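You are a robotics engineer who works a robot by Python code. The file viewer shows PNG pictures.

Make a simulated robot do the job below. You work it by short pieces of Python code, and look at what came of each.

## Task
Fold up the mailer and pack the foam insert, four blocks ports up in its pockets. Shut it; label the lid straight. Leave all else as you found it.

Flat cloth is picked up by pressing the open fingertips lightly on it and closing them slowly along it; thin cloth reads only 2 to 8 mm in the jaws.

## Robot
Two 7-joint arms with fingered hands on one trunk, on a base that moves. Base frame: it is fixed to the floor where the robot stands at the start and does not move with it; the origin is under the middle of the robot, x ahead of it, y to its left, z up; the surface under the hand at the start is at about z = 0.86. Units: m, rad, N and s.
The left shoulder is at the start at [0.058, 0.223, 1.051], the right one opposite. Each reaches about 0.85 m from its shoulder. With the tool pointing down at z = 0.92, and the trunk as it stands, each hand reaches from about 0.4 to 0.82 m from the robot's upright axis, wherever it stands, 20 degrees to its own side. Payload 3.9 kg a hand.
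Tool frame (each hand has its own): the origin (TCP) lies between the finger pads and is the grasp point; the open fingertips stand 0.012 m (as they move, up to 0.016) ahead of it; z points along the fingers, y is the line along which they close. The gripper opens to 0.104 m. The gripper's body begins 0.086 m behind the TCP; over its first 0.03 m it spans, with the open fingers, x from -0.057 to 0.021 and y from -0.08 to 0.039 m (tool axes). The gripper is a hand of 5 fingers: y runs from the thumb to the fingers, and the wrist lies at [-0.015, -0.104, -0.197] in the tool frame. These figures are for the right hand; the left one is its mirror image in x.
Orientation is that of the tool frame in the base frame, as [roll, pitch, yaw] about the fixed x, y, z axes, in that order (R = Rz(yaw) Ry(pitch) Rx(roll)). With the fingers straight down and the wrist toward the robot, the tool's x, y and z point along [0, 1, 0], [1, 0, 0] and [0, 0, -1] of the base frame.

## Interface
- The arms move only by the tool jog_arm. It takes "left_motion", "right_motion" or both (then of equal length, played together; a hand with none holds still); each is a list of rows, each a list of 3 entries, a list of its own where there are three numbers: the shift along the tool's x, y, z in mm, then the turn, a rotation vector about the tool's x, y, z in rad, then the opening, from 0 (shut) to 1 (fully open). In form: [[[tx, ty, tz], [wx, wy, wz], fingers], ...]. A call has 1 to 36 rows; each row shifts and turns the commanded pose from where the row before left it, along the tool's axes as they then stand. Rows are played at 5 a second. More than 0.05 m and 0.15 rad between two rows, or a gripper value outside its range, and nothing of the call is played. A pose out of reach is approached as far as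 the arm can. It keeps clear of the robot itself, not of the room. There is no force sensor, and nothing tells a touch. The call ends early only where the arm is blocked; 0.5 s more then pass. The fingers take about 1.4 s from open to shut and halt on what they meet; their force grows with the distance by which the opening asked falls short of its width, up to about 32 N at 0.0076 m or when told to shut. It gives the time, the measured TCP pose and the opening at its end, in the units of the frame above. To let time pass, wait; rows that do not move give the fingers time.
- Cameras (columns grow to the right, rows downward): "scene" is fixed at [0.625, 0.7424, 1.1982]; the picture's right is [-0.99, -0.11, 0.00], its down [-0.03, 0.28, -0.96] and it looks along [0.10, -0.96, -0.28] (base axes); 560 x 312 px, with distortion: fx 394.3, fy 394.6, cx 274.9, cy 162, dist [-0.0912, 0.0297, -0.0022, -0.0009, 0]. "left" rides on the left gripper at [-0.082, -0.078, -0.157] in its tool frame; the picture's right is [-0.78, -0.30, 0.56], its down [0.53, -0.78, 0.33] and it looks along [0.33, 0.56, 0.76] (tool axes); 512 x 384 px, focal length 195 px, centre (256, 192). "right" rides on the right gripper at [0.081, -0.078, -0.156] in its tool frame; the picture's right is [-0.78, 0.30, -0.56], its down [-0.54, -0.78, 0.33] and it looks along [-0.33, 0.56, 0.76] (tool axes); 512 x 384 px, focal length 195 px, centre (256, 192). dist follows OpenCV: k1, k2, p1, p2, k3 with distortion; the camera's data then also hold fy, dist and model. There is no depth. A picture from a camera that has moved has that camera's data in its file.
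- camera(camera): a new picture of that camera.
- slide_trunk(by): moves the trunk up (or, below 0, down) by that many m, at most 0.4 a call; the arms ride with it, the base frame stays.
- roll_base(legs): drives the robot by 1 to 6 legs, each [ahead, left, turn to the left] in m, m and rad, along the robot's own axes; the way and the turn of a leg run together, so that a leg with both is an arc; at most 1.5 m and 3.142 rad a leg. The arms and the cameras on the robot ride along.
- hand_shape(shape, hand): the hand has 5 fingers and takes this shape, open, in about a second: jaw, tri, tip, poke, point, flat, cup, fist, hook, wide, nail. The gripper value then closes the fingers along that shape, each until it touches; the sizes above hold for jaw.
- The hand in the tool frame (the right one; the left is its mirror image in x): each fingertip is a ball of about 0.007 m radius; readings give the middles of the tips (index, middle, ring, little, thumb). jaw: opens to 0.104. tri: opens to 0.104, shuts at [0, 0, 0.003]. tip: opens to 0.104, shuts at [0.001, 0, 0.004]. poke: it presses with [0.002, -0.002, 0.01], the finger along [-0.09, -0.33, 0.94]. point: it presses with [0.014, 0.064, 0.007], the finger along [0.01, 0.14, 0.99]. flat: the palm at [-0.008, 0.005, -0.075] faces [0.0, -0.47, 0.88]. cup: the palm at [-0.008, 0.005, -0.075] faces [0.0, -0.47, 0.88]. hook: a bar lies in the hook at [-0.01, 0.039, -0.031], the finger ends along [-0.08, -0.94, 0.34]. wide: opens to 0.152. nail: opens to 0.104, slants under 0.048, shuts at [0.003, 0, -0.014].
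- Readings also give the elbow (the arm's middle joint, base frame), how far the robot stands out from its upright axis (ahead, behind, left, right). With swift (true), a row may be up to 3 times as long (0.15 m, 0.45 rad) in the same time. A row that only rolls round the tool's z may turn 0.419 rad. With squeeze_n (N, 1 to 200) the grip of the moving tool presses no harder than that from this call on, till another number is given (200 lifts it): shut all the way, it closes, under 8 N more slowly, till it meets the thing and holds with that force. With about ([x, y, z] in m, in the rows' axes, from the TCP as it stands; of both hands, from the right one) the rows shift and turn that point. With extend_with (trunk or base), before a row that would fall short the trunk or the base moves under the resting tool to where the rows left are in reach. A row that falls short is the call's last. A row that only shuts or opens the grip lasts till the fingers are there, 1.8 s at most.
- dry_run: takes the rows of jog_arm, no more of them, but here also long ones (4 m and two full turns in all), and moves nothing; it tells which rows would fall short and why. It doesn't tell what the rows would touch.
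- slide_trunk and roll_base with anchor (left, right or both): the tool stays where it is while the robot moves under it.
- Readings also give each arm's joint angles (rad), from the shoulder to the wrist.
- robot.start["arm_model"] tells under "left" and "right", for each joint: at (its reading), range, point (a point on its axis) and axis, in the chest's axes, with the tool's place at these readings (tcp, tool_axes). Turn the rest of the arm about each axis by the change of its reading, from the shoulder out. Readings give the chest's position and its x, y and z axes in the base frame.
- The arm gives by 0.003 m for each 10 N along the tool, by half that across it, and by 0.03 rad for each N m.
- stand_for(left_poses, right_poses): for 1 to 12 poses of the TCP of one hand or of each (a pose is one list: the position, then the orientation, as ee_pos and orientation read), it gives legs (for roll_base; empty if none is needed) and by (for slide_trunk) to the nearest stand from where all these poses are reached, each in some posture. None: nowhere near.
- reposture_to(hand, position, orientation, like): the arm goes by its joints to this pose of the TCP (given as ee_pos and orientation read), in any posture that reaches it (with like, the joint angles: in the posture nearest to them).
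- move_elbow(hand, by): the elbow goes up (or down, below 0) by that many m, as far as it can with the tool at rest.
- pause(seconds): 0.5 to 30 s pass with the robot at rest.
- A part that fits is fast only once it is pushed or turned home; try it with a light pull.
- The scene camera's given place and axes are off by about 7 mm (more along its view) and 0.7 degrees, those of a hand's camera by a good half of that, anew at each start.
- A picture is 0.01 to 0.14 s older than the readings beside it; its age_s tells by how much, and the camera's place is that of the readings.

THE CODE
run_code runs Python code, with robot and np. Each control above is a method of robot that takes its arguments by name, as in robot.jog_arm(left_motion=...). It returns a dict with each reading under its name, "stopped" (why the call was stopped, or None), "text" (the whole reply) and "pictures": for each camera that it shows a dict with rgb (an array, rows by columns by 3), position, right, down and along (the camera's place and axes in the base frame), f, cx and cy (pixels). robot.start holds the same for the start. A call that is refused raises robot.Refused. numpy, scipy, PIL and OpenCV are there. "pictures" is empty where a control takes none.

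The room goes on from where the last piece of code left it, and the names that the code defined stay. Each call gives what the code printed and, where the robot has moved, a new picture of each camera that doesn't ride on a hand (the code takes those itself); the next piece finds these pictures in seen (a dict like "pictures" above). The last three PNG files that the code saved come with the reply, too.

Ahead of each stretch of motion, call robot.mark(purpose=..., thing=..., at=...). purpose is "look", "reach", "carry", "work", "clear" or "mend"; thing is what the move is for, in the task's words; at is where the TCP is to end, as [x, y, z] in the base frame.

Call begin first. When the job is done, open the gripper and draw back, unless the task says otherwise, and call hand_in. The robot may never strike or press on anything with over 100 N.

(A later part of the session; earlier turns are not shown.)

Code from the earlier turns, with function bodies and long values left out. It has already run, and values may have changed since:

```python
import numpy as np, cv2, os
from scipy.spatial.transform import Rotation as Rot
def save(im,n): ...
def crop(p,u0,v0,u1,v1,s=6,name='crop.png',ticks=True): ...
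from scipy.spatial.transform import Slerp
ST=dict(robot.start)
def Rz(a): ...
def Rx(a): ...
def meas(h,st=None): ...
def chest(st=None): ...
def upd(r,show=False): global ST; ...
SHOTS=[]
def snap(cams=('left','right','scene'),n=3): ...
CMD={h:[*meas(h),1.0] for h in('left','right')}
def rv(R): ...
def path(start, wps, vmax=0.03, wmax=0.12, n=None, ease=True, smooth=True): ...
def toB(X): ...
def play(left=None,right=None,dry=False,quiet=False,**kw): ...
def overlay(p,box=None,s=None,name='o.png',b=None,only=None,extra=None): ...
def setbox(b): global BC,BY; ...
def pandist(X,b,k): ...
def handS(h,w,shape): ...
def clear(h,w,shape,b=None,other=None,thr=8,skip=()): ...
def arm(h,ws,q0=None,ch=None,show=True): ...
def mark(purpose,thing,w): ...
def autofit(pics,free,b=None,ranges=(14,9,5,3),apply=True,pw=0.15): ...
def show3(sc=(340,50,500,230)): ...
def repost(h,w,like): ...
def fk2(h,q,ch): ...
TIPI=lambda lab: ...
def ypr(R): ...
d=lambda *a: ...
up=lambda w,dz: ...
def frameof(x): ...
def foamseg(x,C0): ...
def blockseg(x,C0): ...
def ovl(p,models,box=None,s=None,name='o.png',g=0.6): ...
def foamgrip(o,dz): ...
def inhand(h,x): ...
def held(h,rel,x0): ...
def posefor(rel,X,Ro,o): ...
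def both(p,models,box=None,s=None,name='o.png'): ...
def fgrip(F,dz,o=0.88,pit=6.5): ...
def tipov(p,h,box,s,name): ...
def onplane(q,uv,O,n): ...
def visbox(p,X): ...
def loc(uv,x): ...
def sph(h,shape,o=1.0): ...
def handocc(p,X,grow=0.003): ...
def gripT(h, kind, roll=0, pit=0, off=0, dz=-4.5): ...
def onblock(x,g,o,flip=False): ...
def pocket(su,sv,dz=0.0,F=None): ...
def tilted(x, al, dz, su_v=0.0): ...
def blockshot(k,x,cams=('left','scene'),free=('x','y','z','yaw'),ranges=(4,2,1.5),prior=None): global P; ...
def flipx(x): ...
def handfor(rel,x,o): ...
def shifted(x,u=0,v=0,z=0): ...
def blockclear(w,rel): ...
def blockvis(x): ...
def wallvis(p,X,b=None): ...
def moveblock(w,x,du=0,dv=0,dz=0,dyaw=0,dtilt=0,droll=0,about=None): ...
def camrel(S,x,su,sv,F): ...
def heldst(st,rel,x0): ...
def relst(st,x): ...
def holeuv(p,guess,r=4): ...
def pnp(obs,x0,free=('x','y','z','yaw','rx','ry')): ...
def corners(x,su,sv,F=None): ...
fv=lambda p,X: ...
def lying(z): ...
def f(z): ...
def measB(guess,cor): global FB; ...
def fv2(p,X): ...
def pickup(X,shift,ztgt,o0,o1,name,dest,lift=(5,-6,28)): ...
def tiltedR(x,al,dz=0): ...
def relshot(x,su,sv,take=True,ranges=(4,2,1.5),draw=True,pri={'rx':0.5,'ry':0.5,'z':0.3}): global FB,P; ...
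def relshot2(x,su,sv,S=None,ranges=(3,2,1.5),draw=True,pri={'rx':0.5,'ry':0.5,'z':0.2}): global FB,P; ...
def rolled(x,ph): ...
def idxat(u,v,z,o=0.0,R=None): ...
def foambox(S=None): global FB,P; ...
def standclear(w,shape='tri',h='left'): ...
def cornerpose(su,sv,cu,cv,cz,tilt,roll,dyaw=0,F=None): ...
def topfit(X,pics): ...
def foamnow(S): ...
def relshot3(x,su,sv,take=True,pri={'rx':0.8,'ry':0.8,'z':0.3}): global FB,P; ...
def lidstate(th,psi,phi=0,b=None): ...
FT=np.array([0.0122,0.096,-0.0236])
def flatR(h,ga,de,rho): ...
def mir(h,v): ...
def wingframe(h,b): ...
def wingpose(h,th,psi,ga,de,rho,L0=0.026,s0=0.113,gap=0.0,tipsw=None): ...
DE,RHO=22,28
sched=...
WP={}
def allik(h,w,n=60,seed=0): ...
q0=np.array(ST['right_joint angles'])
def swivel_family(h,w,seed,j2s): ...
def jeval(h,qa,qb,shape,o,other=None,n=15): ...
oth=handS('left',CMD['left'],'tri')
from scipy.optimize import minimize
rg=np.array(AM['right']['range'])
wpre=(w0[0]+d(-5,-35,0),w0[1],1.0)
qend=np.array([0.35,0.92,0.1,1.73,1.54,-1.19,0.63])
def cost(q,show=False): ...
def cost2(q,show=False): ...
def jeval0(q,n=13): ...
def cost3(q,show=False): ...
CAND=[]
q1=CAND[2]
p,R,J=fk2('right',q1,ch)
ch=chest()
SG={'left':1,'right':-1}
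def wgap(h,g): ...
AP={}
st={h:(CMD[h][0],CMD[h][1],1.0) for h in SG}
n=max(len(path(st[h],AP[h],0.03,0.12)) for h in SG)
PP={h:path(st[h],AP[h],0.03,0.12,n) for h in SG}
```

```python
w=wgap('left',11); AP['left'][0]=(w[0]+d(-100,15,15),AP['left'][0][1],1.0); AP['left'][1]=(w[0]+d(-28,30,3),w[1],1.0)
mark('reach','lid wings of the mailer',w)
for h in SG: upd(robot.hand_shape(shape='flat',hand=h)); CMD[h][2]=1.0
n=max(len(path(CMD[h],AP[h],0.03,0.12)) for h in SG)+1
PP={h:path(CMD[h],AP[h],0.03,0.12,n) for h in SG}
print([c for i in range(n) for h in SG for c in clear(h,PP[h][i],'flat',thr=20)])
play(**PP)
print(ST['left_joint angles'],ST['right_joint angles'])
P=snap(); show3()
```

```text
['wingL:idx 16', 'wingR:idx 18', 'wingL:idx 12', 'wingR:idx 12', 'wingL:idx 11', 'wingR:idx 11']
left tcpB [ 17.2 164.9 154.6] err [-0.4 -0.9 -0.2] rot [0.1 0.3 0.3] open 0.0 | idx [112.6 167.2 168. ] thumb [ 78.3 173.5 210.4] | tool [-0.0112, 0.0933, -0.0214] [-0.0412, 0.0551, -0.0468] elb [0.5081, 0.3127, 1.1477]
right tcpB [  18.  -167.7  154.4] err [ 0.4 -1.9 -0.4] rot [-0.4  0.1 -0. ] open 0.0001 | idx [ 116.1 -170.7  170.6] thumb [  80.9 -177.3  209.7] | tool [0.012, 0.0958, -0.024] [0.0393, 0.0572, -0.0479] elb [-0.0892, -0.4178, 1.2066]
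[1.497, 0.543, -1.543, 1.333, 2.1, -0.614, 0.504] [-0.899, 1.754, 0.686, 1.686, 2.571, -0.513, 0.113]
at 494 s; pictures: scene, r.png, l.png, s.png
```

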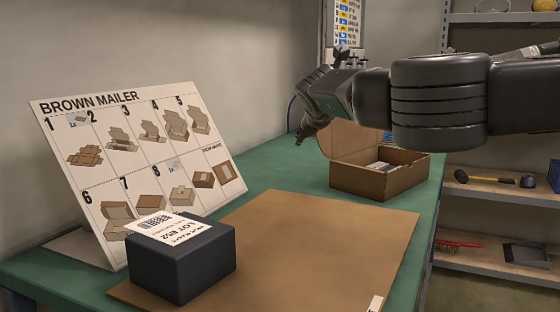

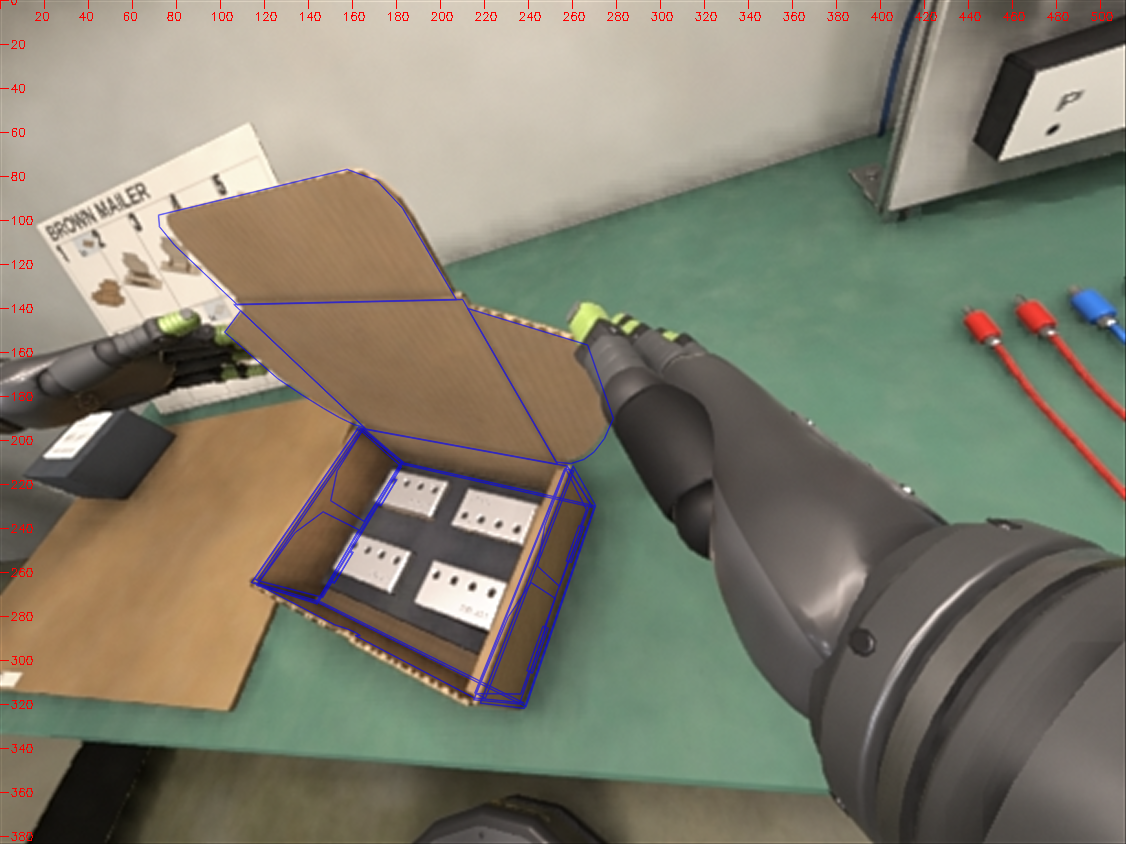

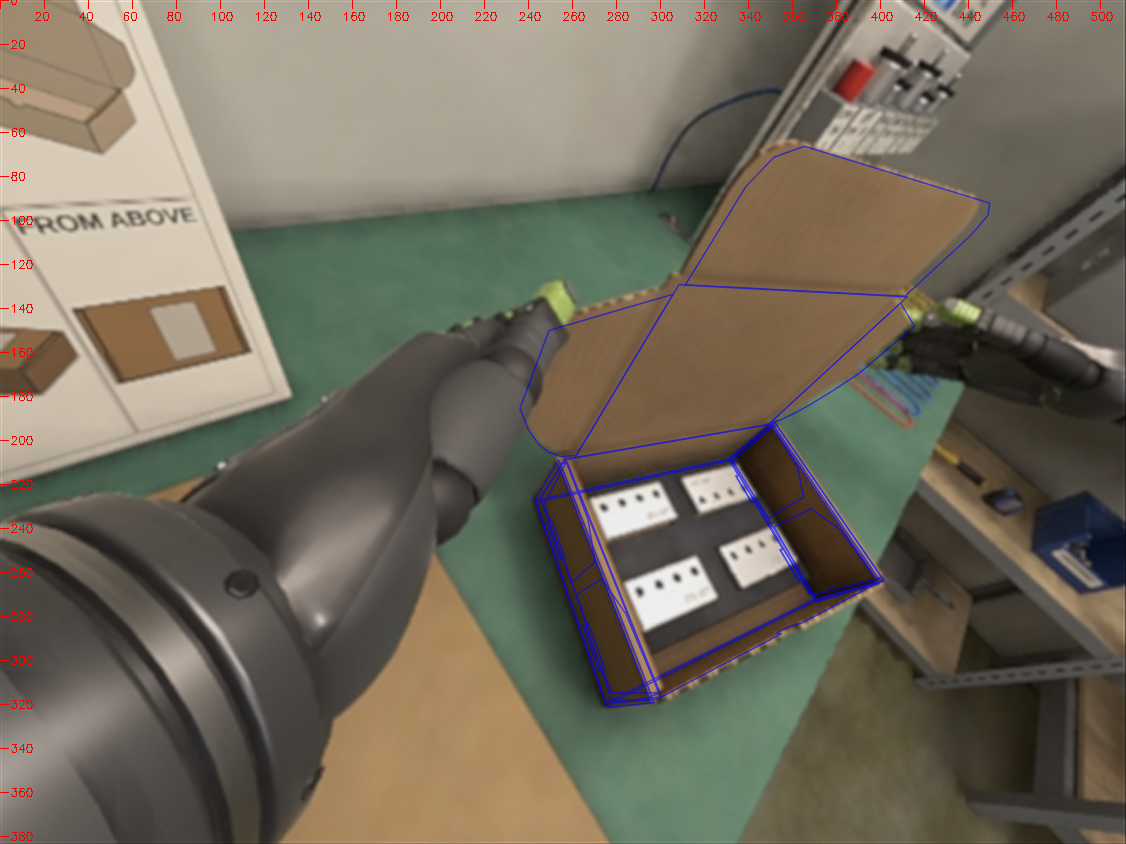

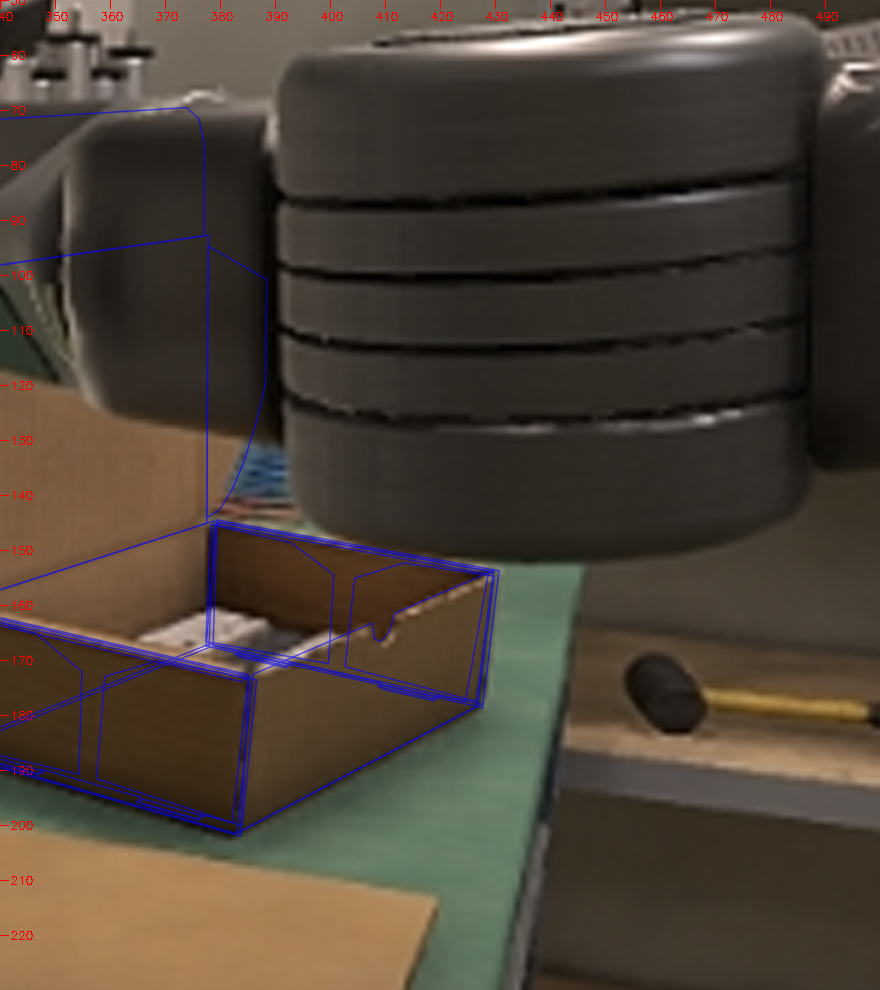

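```python
for h in SG:
    C,r,lab=sph(h,'flat',1.0); ti=TIPI(lab); print(h,np.array(ST[h+'_fingertips']).round(4).tolist(),[C[ti[k]].round(4).tolist() for k in ti])
for h in SG:
    out=[]
    for s_,w in zip(sched,WP[h]):
        b=lidstate(s_[0],s_[1]); X,r,lab=handS(h,w,'flat'); m=np.array([l.startswith('th') for l in lab]); wn='wing'+h[0].upper()
        T5=w[0]+np.array(ST[h+'_fingertips'])@w[1].T
        out.append((s_[0],s_[1],[int(round((pandist(X[m],b,k)-r[m]*1000).min())) for k in(wn,'lid','tuck')],(pandist(T5,b,wn)-7).round().astype(int).tolist()))
    print(h); [print('  ',o) for o in out]
b=autofit([P['left'],P['right']],['x','y','yaw','lid','wingL','wingR','tuck'],apply=False)
```

```text
left [[-0.0112, 0.0933, -0.0214], [0.0112, 0.1068, -0.0191], [0.0328, 0.097, -0.0234], [0.0543, 0.0761, -0.0363], [-0.0412, 0.0551, -0.0468]] [[-0.0122, 0.096, -0.0236], [0.0113, 0.1056, -0.0198], [0.0336, 0.097, -0.0242], [0.055, 0.0748, -0.035], [-0.04, 0.0568, -0.0471]]
right [[0.012, 0.0958, -0.024], [-0.0119, 0.1064, -0.0203], [-0.0327, 0.0972, -0.0242], [-0.0544, 0.0757, -0.0359], [0.0393, 0.0572, -0.0479]] [[0.0122, 0.096, -0.0236], [-0.0113, 0.1056, -0.0198], [-0.0336, 0.097, -0.0242], [-0.055, 0.0748, -0.035], [0.04, 0.0568, -0.0471]]
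left
   (-3.5, 0, [13, 52, 56], [14, 28, 26, 38, 16])
   (2, 3, [13, 52, 56], [13, 25, 22, 37, 16])
   (2.5, 10, [14, 52, 56], [12, 25, 22, 37, 16])
   (2.5, 20, [14, 53, 57], [10, 25, 22, 37, 16])
   (3, 30, [14, 54, 57], [9, 24, 22, 37, 17])
   (3, 40, [14, 54, 58], [7, 22, 22, 37, 17])
   (3, 50, [15, 55, 58], [5, 20, 22, 37, 17])
   (3, 60, [15, 56, 58], [2, 17, 22, 37, 17])
   (3.5, 70, [15, 57, 59], [-2, 13, 21, 37, 17])
   (4, 78, [15, 58, 59], [-2, 12, 23, 40, 17])
   (5, 86, [15, 59, 59], [-2, 12, 25, 44, 18])
   (7, 93, [17, 58, 58], [-1, 11, 26, 48, 19])
   (14, 96, [18, 52, 53], [-1, 11, 27, 50, 21])
   (22, 96, [19, 46, 46], [-1, 11, 27, 52, 21])
   (30, 96, [18, 39, 39], [-1, 12, 28, 53, 21])
   (38, 95, [17, 32, 32], [-1, 12, 28, 54, 19])
   (45, 94, [14, 25, 25], [-1, 12, 28, 54, 17])
   (52, 93, [12, 19, 19], [-1, 12, 28, 54, 14])
right
   (-3.5, 0, [13, 52, 56], [17, 28, 26, 38, 14])
   (2, 3, [13, 52, 56], [16, 25, 23, 37, 14])
   (2.5, 10, [14, 52, 56], [15, 25, 22, 37, 15])
   (2.5, 20, [14, 53, 57], [14, 25, 22, 37, 15])
   (3, 30, [14, 54, 57], [12, 24, 22, 37, 15])
   (3, 40, [14, 54, 58], [10, 23, 22, 37, 15])
   (3, 50, [15, 55, 58], [8, 21, 23, 37, 15])
   (3, 60, [15, 56, 58], [5, 18, 23, 37, 15])
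   (3.5, 70, [15, 57, 59], [1, 14, 22, 37, 16])
   (4, 78, [15, 58, 59], [0, 14, 23, 40, 16])
   (5, 86, [15, 59, 59], [0, 13, 25, 44, 16])
   (7, 93, [17, 58, 58], [0, 12, 27, 48, 18])
   (14, 96, [18, 52, 53], [0, 12, 27, 50, 20])
   (22, 96, [19, 46, 46], [0, 13, 28, 52, 20])
   (30, 96, [18, 39, 39], [0, 13, 28, 53, 19])
   (38, 95, [17, 32, 32], [0, 13, 28, 54, 18])
   (45, 94, [14, 25, 25], [0, 13, 28, 54, 15])
   (52, 93, [12, 19, 19], [0, 13, 28, 54, 13])
{'x': 0.4589, 'y': -0.2696, 'yaw': -39.5, 'lid': -3.7, 'wingL': 2.7, 'wingR': -1.3, 'tuck': 3.2} n 454 med 0.57 centre n,e [ 0.5224 -0.1019]
at 494 s; pictures: none, as the robot has not moved
```

```python
sh={'left':d(0,3,0),'right':d(0,2.5,0)}
WQ={h:[(w[0]+sh[h],w[1],1.0) for w in WP[h]] for h in SG}
mark('work','lid wings of the mailer',WQ['left'][4])
PP={}
for h in SG:
    g=wgap(h,3); PP[h]=[(g[0]+sh[h],g[1],1.0)]+WQ[h][:5]
    m=(PP[h][1][0]+PP[h][2][0])/2; PP[h].insert(2,(m,PP[h][1][1],1.0))
play(**PP)
P=snap()
b=autofit([P['left'],P['right']],['x','y','yaw','lid','wingL','wingR'],b=lidstate(3,30),apply=False)
overlay(P['right'],name='r.png',box=(40,60,360,340),s=3.4,b=b); overlay(P['left'],name='l.png',box=(160,60,480,340),s=3.4,b=b);
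```

```text
left tcpB [-26.7 141.5 156.7] err [1.6 2.4 2.5] rot [0.1 0.  0.7] open 0.0 | idx [ 71.9 166.9 174. ] thumb [ 31.7 160.8 212.7] | tool [-0.0112, 0.0988, -0.0281] [-0.0412, 0.0551, -0.0468] elb [0.5012, 0.3343, 1.2291]
right tcpB [ -27.5 -135.   154. ] err [ 0.8 -1.4 -0.2] rot [ 0.   0.3 -0.4] open 0.0963 | idx [  69.4 -159.1  170.5] thumb [  33.  -156.1  208.8] | tool [0.011, 0.0969, -0.0272] [0.0393, 0.0572, -0.0479] elb [-0.1337, -0.4059, 1.1758]
{'x': 0.453, 'y': -0.2628, 'yaw': -39.5, 'lid': 7.1, 'wingL': 4.3, 'wingR': 7.2} n 404 med 0.6 centre n,e [ 0.5146 -0.0974]
at 496 s; pictures: scene, r.png, l.png
```

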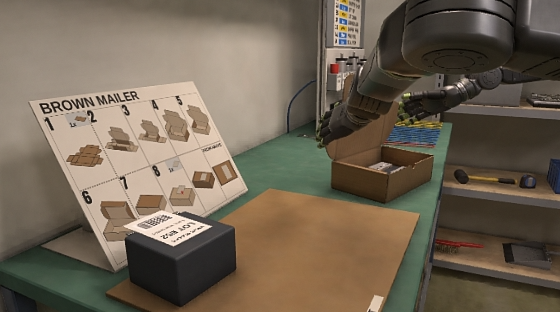

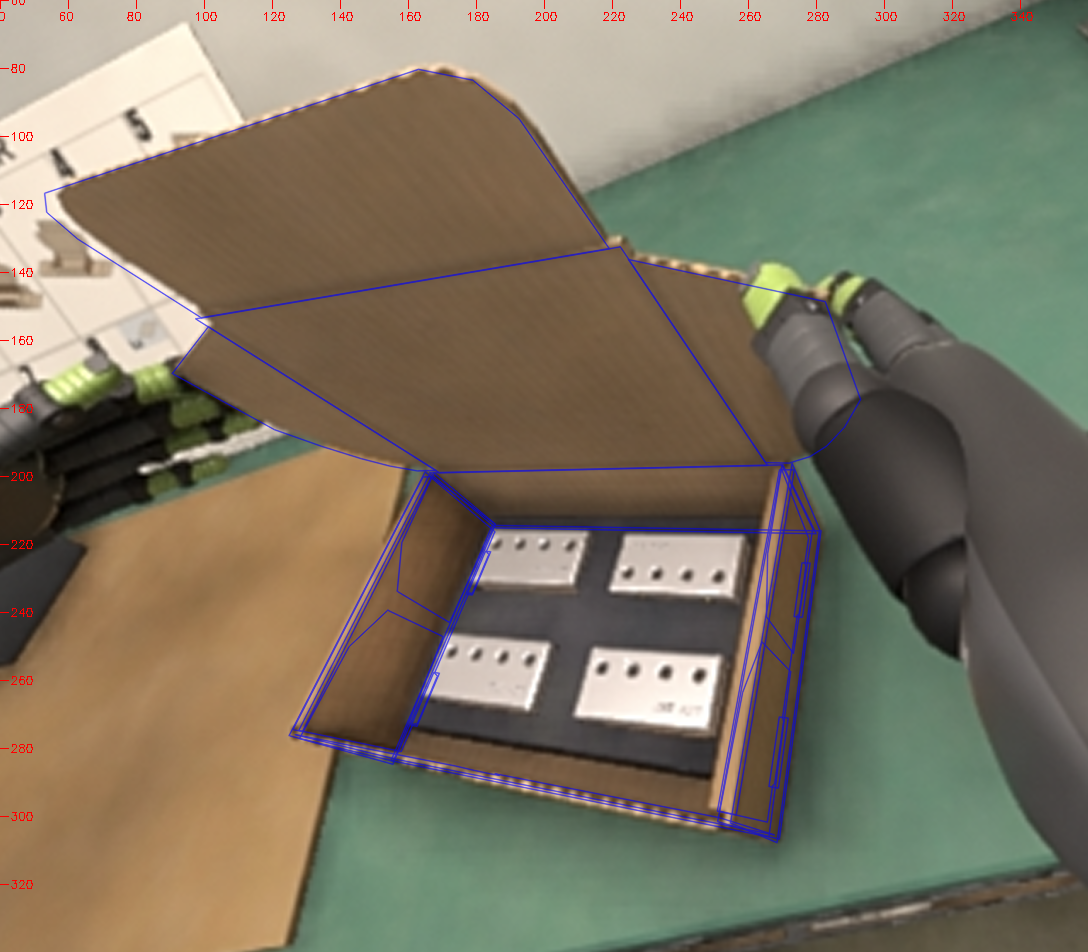

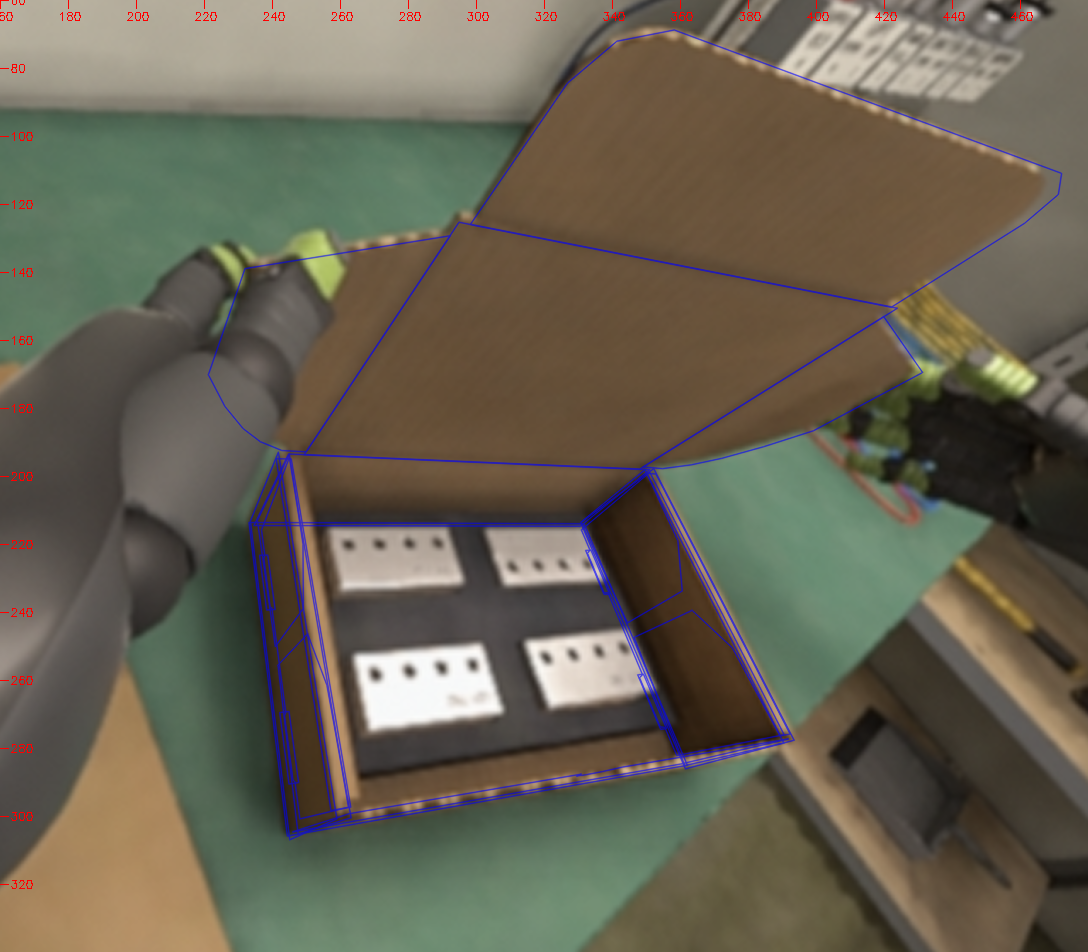

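```python
P0=SHOTS[-2]
for nm,Q,b0 in(('before',P0,lidstate(-4,0)),('now',P,dict(b))):
    for cams in(['left','right'],['left'],['right']):
        print(nm,cams,end=' '); autofit([Q[c] for c in cams],['x','y','yaw','lid','wingL','wingR','tuck'],b=b0,apply=False,ranges=(6,4,2.5))
A=np.hstack([crop(P0['left'],200,100,330,220,5,None),crop(P['left'],200,100,330,220,5,None)]); save(A,'a.png')
A=np.hstack([crop(P0['right'],180,100,310,220,5,None),crop(P['right'],180,100,310,220,5,None)]); save(A,'b.png')
print(ST['left_fingertips'],ST['right_fingertips'])
```

```text
before ['left', 'right'] {'x': 0.4588, 'y': -0.2697, 'yaw': -39.5, 'lid': -3.7, 'wingL': 2.8, 'wingR': -1.2, 'tuck': 3.3} n 453 med 0.53 centre n,e [ 0.5224 -0.102 ]
before ['left'] {'x': 0.4589, 'y': -0.2712, 'yaw': -39.1, 'lid': -3.1, 'wingL': -4.6, 'wingR': 0.2, 'tuck': -1.0} n 230 med 0.42 centre n,e [ 0.5229 -0.1033]
before ['right'] {'x': 0.4587, 'y': -0.2688, 'yaw': -39.5, 'lid': -4.0, 'wingL': 2.7, 'wingR': -2.4, 'tuck': 5.6} n 231 med 0.35 centre n,e [ 0.5219 -0.1012]
now ['left', 'right'] {'x': 0.4528, 'y': -0.2629, 'yaw': -39.5, 'lid': 6.4, 'wingL': 5.2, 'wingR': 8.0, 'tuck': 2.8} n 402 med 0.53 centre n,e [ 0.5144 -0.0976]
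now ['left'] {'x': 0.4534, 'y': -0.2623, 'yaw': -39.1, 'lid': 6.8, 'wingL': 4.7, 'wingR': 9.3, 'tuck': 4.0} n 204 med 0.48 centre n,e [ 0.5148 -0.0968]
now ['right'] {'x': 0.4531, 'y': -0.263, 'yaw': -40.0, 'lid': 6.3, 'wingL': 7.0, 'wingR': 9.8, 'tuck': 2.9} n 205 med 0.41 centre n,e [ 0.5147 -0.0975]
[[-0.0112, 0.0988, -0.0281], [0.0112, 0.1068, -0.0191], [0.0328, 0.097, -0.0234], [0.0543, 0.0761, -0.0363], [-0.0412, 0.0551, -0.0468]] [[0.011, 0.0969, -0.0272], [-0.0119, 0.1064, -0.0203], [-0.0327, 0.0972, -0.0242], [-0.0544, 0.0757, -0.0359], [0.0393, 0.0572, -0.0479]]
at 496 s; pictures: a.png, b.png
```

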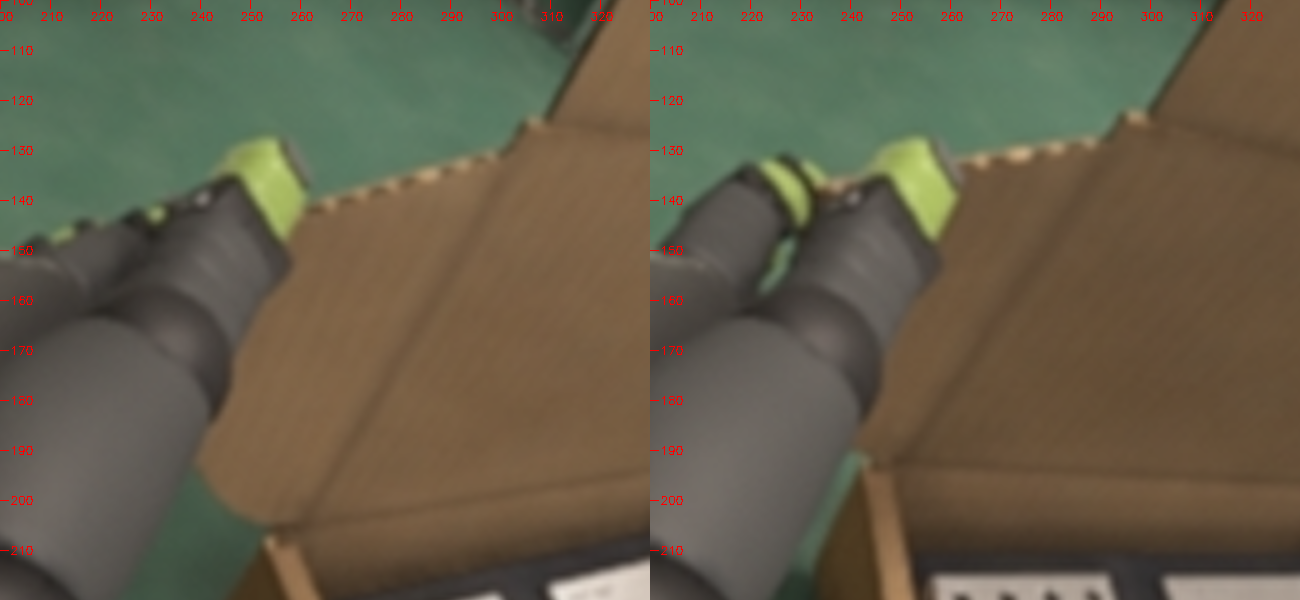

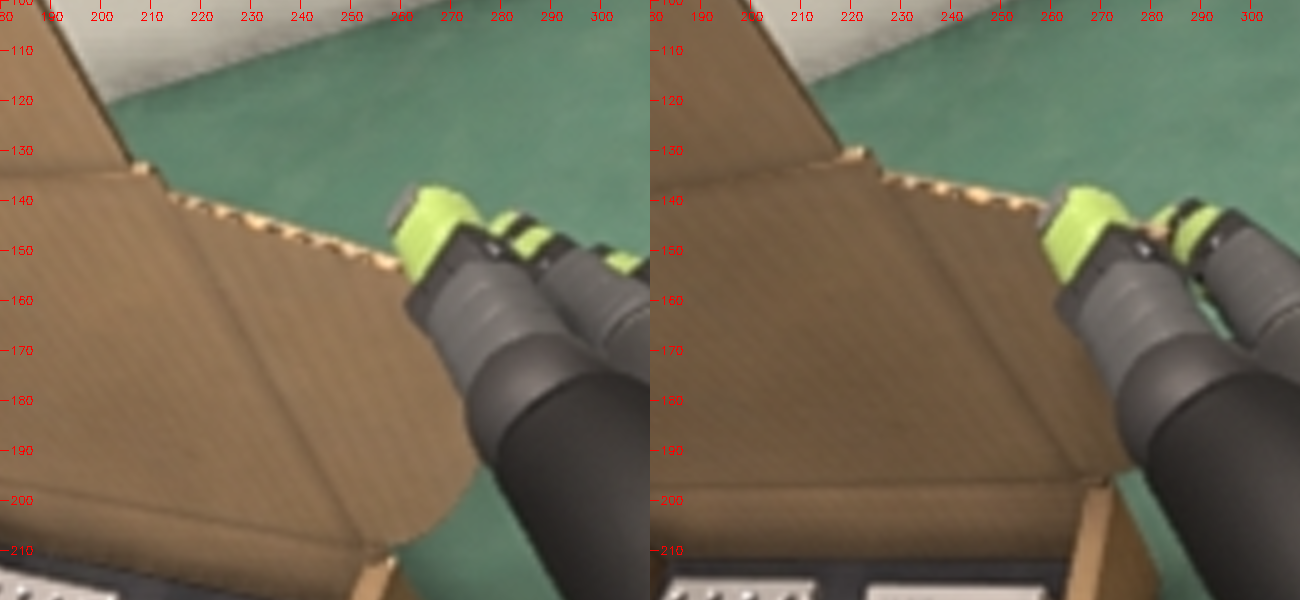

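```python
b=autofit([P['left'],P['right']],['x','y','yaw','lid','wingL','wingR','tuck'],b=b,apply=False,ranges=(4,2.5))
PP={h:[(CMD[h][0]+d(-0.3*k,-SG[h]*2.5*k,0),CMD[h][1],1.0) for k in(1,2,3)] for h in SG}
mark('work','lid wings of the mailer',PP['left'][-1])
play(**PP)
print(ST['left_fingertips'][:3],ST['right_fingertips'][:3])
P=snap()
def fitshow(b0,free=('x','y','yaw','lid','wingL','wingR'),ranges=(14,9,5,3),s=3.4,cams=('left','right')):
    b=autofit([P[c] for c in cams],list(free),b=b0,apply=False,ranges=ranges)
    print('box shift u,v',(toB(np.array([b['x'],b['y'],0.8625]))*1000)[:2].round(1),'theta',round(b['lid']+b['back']-90,1))
    overlay(P['right'],name='r.png',box=(40,60,360,340),s=s,b=b); overlay(P['left'],name='l.png',box=(160,60,480,340),s=s,b=b); return b
b1=fitshow(dict(b,wingL=18,wingR=18,lid=2))
```

```text
{'x': 0.4528, 'y': -0.2629, 'yaw': -39.5, 'lid': 6.4, 'wingL': 5.2, 'wingR': 7.8, 'tuck': 2.7} n 402 med 0.52 centre n,e [ 0.5144 -0.0975]
left tcpB [-25.5 137.2 158.4] err [3.7 5.6 4.2] rot [ 0.1 -0.   1.5] open 0.0957 | idx [ 69.4 161.2 173.2] thumb [ 32.6 157.3 214.5] | tool [-0.0103, 0.0954, -0.0245] [-0.0412, 0.0551, -0.0468] elb [0.5029, 0.3299, 1.226]
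right tcpB [ -27.8 -129.8  154.3] err [ 1.4 -3.7  0.1] rot [ 0.1 -0.1 -0.9] open 0.0 | idx [  68.4 -153.1  170.5] thumb [  32.3 -151.7  209.2] | tool [0.0115, 0.0963, -0.0255] [0.0393, 0.0572, -0.0479] elb [-0.1306, -0.4078, 1.1806]
[[-0.0103, 0.0954, -0.0245], [0.0112, 0.1068, -0.0191], [0.0328, 0.097, -0.0234]] [[0.0115, 0.0963, -0.0255], [-0.0119, 0.1064, -0.0203], [-0.0327, 0.0972, -0.0242]]
{'x': 0.4489, 'y': -0.2631, 'yaw': -41.4, 'lid': 6.3, 'wingL': 8.5, 'wingR': 15.7} n 401 med 0.59 centre n,e [ 0.5108 -0.099 ]
box shift u,v [-11.7   0.9] theta 5.0
at 498 s; pictures: scene, r.png, l.png
```

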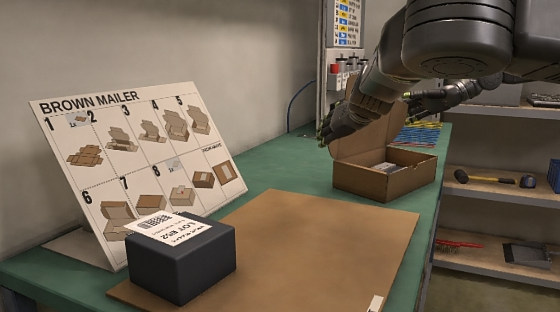

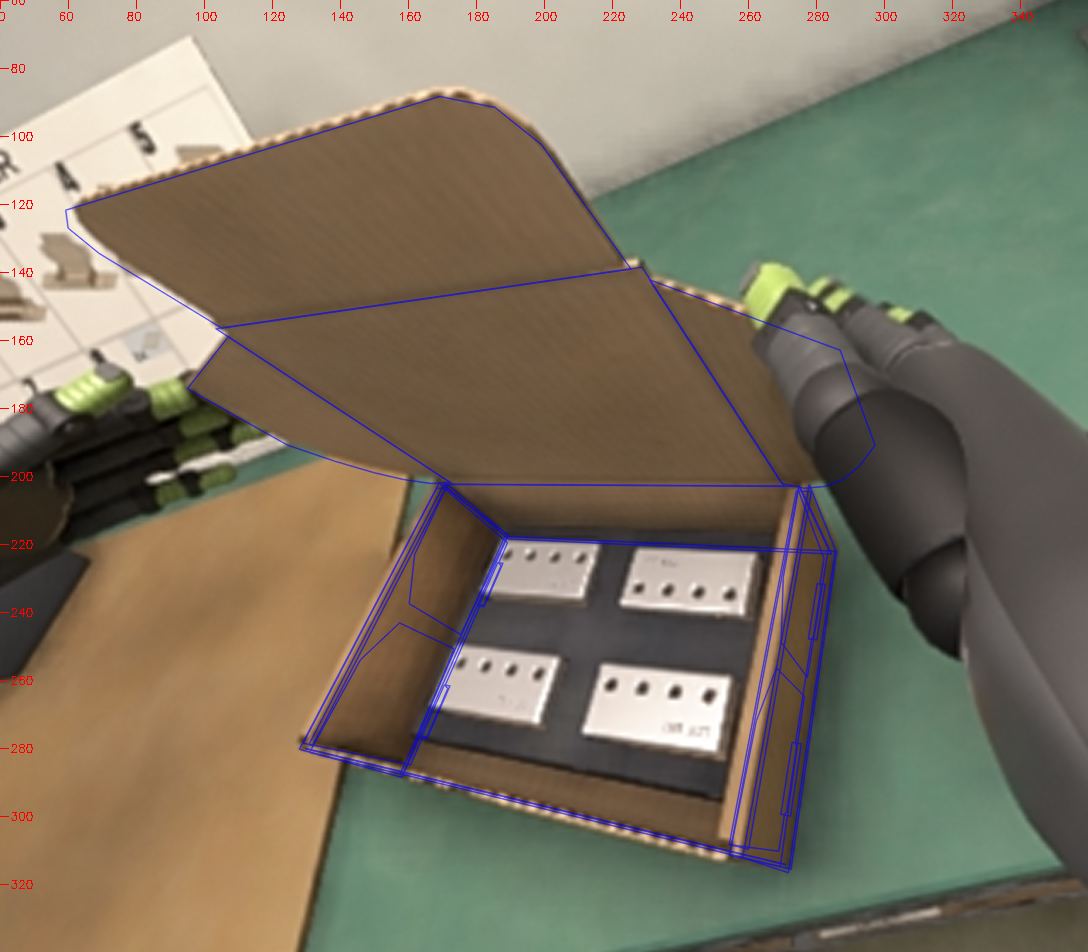

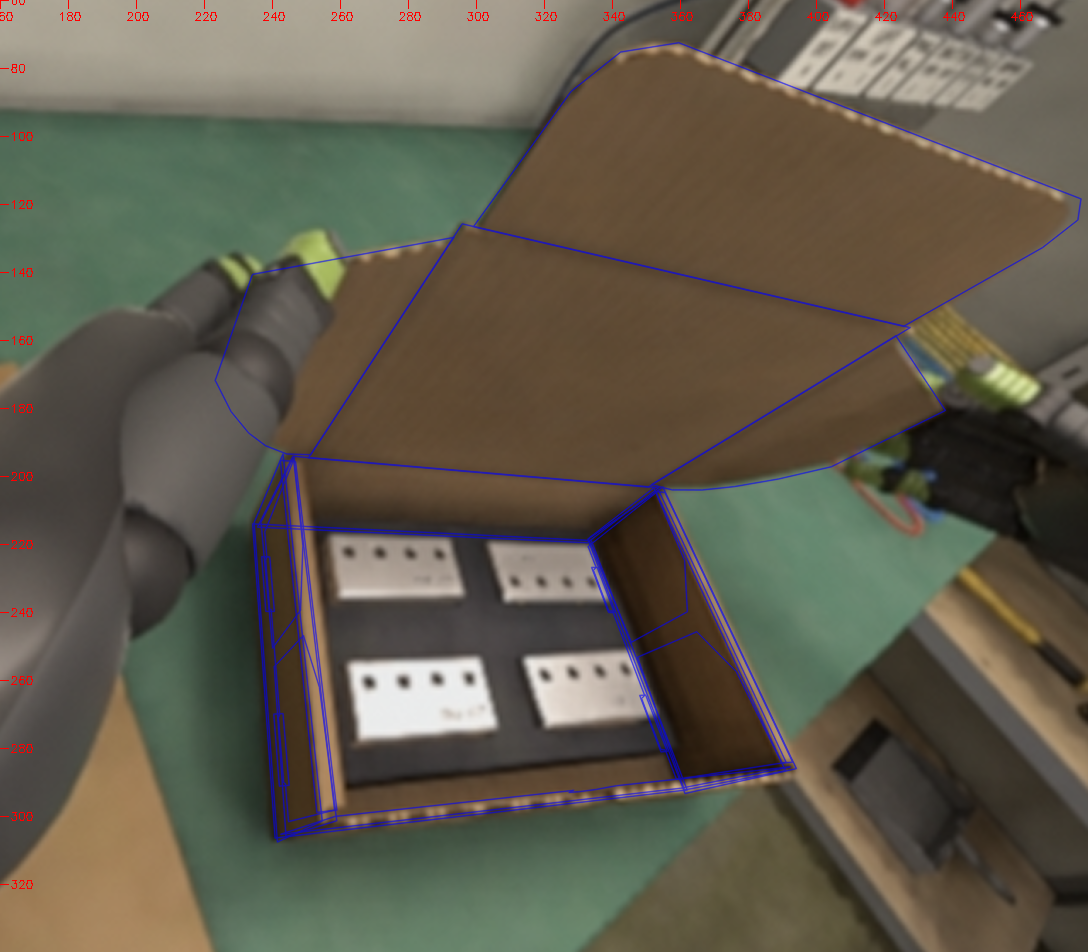

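```python
PP={'left':[(CMD['left'][0]+d(-1.7*k,-2.3*k,-1.3*k),CMD['left'][1],1.0) for k in(1,2,3)],'right':[(CMD['right'][0]+d(0.8*k,0.3*k,-0.8*k),CMD['right'][1],1.0) for k in(1,2,3)]}
mark('work','lid wings of the mailer',PP['left'][-1])
play(**PP)
print(ST['left_fingertips'][:2],ST['right_fingertips'][:2])
P=snap(); b2=fitshow(dict(b1,wingL=16,wingR=18))
```

```text
left tcpB [-33.7 125.5 153.8] err [0.6 0.8 3.5] rot [0.1 0.1 0.5] open 0.0957 | idx [ 62.9 147.2 169.9] thumb [ 24.9 144.6 209.8] | tool [-0.0119, 0.0964, -0.0248] [-0.0412, 0.0551, -0.0468] elb [0.5037, 0.3315, 1.2149]
right tcpB [ -25.8 -126.5  151.3] err [ 1.  -1.3 -0.5] rot [-0.2  0.5  0.1] open 0.0962 | idx [  72.1 -148.8  168.7] thumb [  34.9 -146.9  206.2] | tool [0.0123, 0.0975, -0.0269] [0.0393, 0.0572, -0.0479] elb [-0.1234, -0.4061, 1.189]
[[-0.0119, 0.0964, -0.0248], [0.0112, 0.1068, -0.0191]] [[0.0123, 0.0975, -0.0269], [-0.0119, 0.1064, -0.0203]]
{'x': 0.4291, 'y': -0.2612, 'yaw': -44.5, 'lid': 7.6, 'wingL': 6.6, 'wingR': 9.8} n 393 med 0.61 centre n,e [ 0.4915 -0.1038]
box shift u,v [-28.3 -10.1] theta 6.3
at 499 s; pictures: scene, r.png, l.png
```

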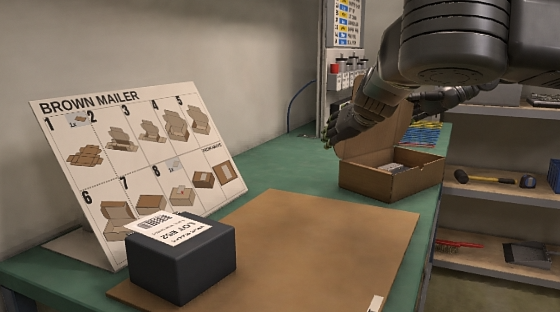

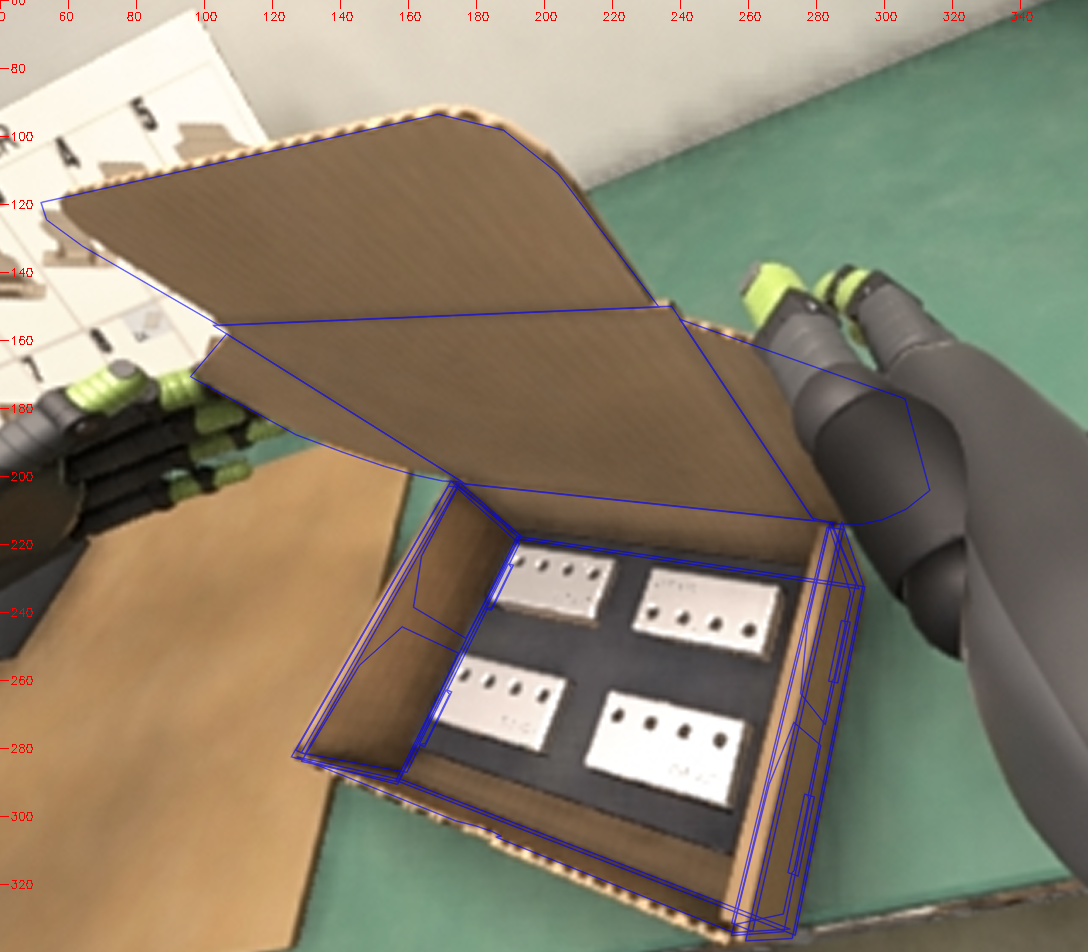

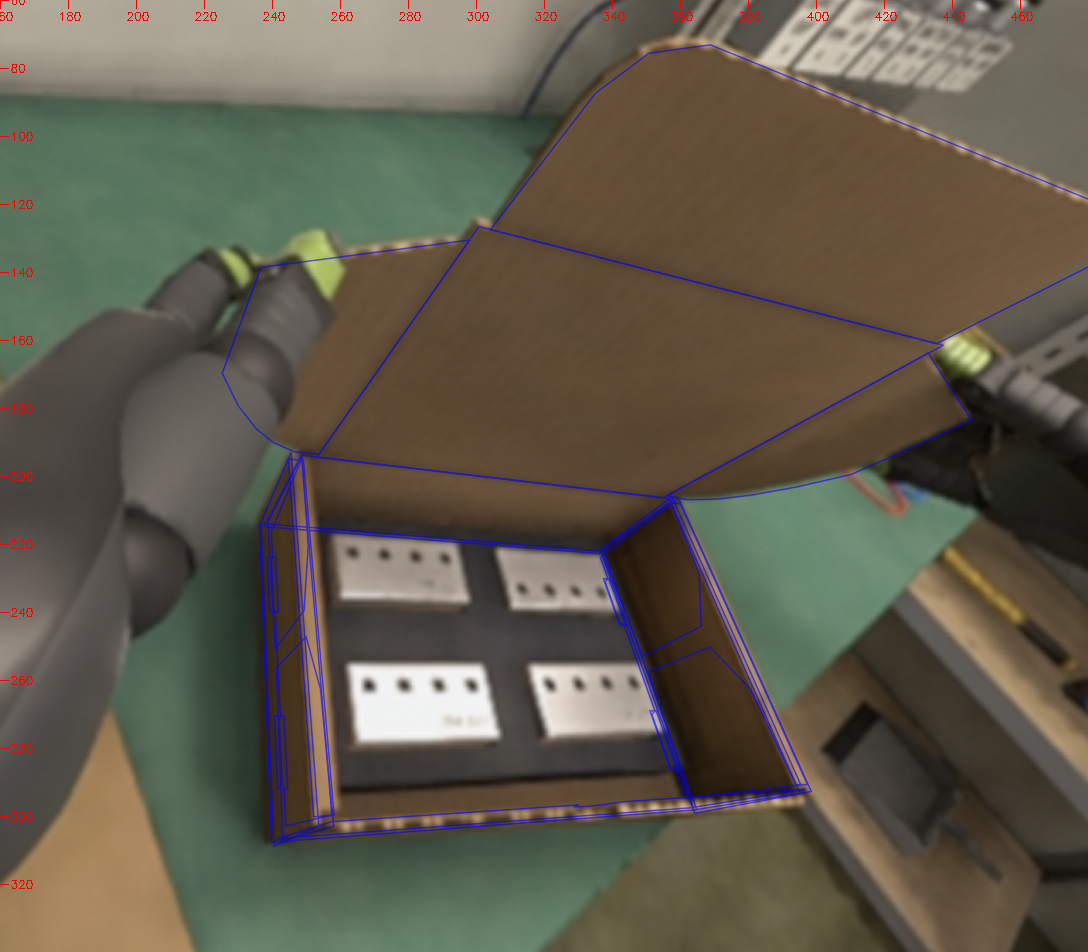

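```python
b2=autofit([P['left'],P['right']],['x','y','yaw','lid','wingL','wingR','tuck','front'],b=b2,apply=False,ranges=(5,3,2.5))
setbox({k:b2[k] for k in('x','y','yaw')})
def contact(h,b):
    p,R=meas(h); C,r,lab=sph(h,'flat',1.0); i=[k for k,l in enumerate(lab) if l.startswith('idx')]
    tipm=np.array(ST[h+'_fingertips'][0]); mcp=C[i[-1]]
    ss=np.linspace(0,1,80); X=p+(tipm+(mcp-tipm)*ss[:,None])@R.T; wn='wing'+h[0].upper()
    dd=pandist(X,b,wn); j=dd.argmin(); f=(X[0]-X[-1]); f/=np.linalg.norm(f); fb=f@Rz(b['yaw'])
    return X[j],dd[j],np.linalg.norm(X[j]-X[0])*1000,-SG[h]*np.degrees(np.arctan2(fb[1],fb[0]))
for h in SG:
    X,dd,L0,ga=contact(h,b2); print(h,(toB(X)*1000).round(1),'axis dist',dd.round(1),'L0',L0.round(),'ga',ga.round(1),clear(h,(*meas(h),1.0),'flat',b2,thr=12))
    C,r,lab=sph(h,'flat',1.0); print([(l,(c*1000).round().tolist(),round(rr*1000,1)) for c,rr,l in zip(C,r,lab) if l.startswith('idx')])
A=np.hstack([crop(P['right'],40,140,140,230,7,None),crop(P['left'],400,140,500,230,7,None)]); save(A,'a.png')
```

```text
{'x': 0.4286, 'y': -0.261, 'yaw': -44.5, 'lid': 7.3, 'wingL': 6.4, 'wingR': 9.5, 'tuck': 3.3, 'front': 89.5} n 392 med 0.48 centre n,e [ 0.4909 -0.1039]
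left [ 62.3 170.4 175.8] axis dist 3.8 L0 16.0 ga 19.2 ['wingL:idx -3']
[('idxT', [-12.0, 96.0, -24.0], np.float64(7.0)), ('idx', [-12.0, 87.0, -30.0], np.float64(7.5)), ('idx', [-12.0, 78.0, -36.0], np.float64(8.2)), ('idx', [-11.0, 68.0, -42.0], np.float64(8.8)), ('idx', [-11.0, 59.0, -49.0], np.float64(9.5)), ('idxP', [-11.0, 59.0, -49.0], np.float64(9.5)), ('idxP', [-11.0, 47.0, -57.0], np.float64(10.3)), ('idxP', [-10.0, 34.0, -66.0], np.float64(11.2)), ('idxP', [-10.0, 22.0, -74.0], np.float64(12.0))]
right [  58.7 -159.   193.2] axis dist 1.9 L0 68.0 ga 29.3 ['wingR:idxP -6']
[('idxT', [12.0, 96.0, -24.0], np.float64(7.0)), ('idx', [12.0, 87.0, -30.0], np.float64(7.5)), ('idx', [12.0, 78.0, -36.0], np.float64(8.2)), ('idx', [11.0, 68.0, -42.0], np.float64(8.8)), ('idx', [11.0, 59.0, -49.0], np.float64(9.5)), ('idxP', [11.0, 59.0, -49.0], np.float64(9.5)), ('idxP', [11.0, 47.0, -57.0], np.float64(10.3)), ('idxP', [10.0, 34.0, -66.0], np.float64(11.2)), ('idxP', [10.0, 22.0, -74.0], np.float64(12.0))]
at 499 s; pictures: a.png
```

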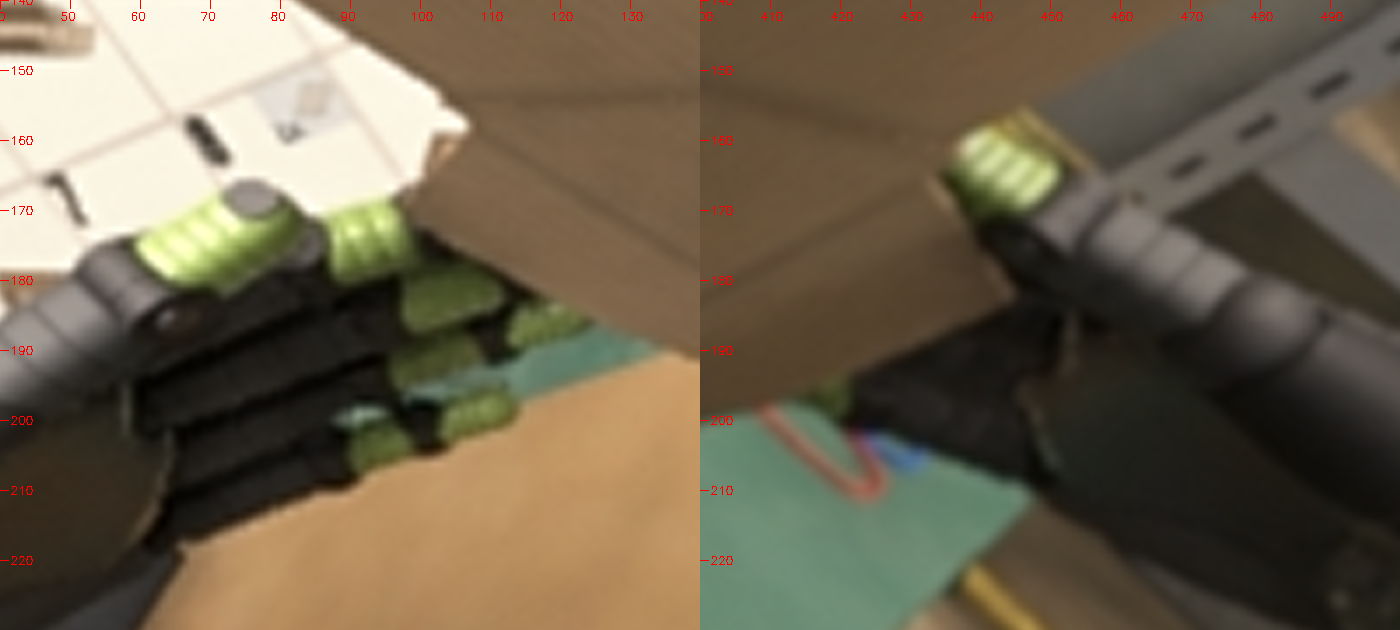

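```python
def parts(h,w,b,pn):
    X,r,lab=handS(h,w,'flat'); dd=pandist(X,b,pn)-r*1000; o={}
    for k in('idx','mid','ring','lit','th','palm'):
        m=[i for i,l in enumerate(lab) if l.startswith(k)]; o[k]=round(float(dd[m].min()),1)
    return o
CT={h:contact(h,b2)[0] for h in SG}
def turnto(h,w,C,R1): 
    Q=R1@w[1].T; return (C+Q@(w[0]-C),R1,1.0)
TG={}
for h,ga,rho,dz in(('left',10,12,0),('right',11,9,-4)):
    w=tuple(CMD[h]); R1=flatR(h,ga,DE,rho); w1=up(turnto(h,w,CT[h],R1),dz/1000); TG[h]=w1; wn='wing'+h[0].upper()
    print(h,'now',parts(h,w,b2,wn),'\n   then',parts(h,w1,b2,wn),clear(h,w1,'flat',b2,thr=25),np.degrees(np.linalg.norm(rv(w[1].T@R1))).round())
def turnpath(h,w,C,R1,n,shift):
    sl=Slerp([0,1],Rot.from_matrix([w[1],R1])); out=[]
    for s in (1-np.cos(np.pi*np.arange(1,n+1)/n))/2:
        x=turnto(h,w,C,sl(s).as_matrix()); out.append((x[0]+shift*s,x[1],1.0))
    return out
PP={'left':turnpath('left',tuple(CMD['left']),CT['left'],TG['left'][1],7,d(0,-2,0)),'right':turnpath('right',tuple(CMD['right']),CT['right'],TG['right'][1],7,d(0,2,-4))}
r=play(**PP,dry=True)
for h in SG: arm(h,PP[h][-1:])
```

```text
left now {'idx': -3.7, 'mid': 6.0, 'ring': 16.0, 'lit': 39.6, 'th': 14.8, 'palm': 62.8} 
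   then {'idx': -5.3, 'mid': -0.2, 'ring': 6.5, 'lit': 33.3, 'th': 14.2, 'palm': 61.8} ['wingL:idx -5'] 22.0
right now {'idx': -5.6, 'mid': -4.6, 'ring': 1.9, 'lit': 9.5, 'th': 0.0, 'palm': 13.9} 
   then {'idx': -7.7, 'mid': -7.2, 'ring': -7.8, 'lit': -3.1, 'th': 8.2, 'palm': 14.0} ['wingR:ring -8'] 33.0
7 rows: ['every row is in reach']
left [ 1.42  0.58 -1.54  1.84  0.7  -0.58  2.31] err 0.1 0.0 elbB [-360.  470.  265.] wrB [-163.  240.  253.]
left [ 1.42  0.58 -1.54  1.84  0.7  -0.58  2.31] err 0.1 0.0 elbB [-360.  470.  265.] wrB [-163.  240.  253.]
right [-1.13  1.72  0.89  2.23  0.27 -0.58  2.93] err 0.2 0.1 elbB [-261. -480.  330.] wrB [-120. -224.  249.]
right [-1.13  1.72  0.89  2.23  0.27 -0.58  2.93] err 0.2 0.1 elbB [-261. -480.  330.] wrB [-120. -224.  249.]
at 499 s; pictures: scene
```

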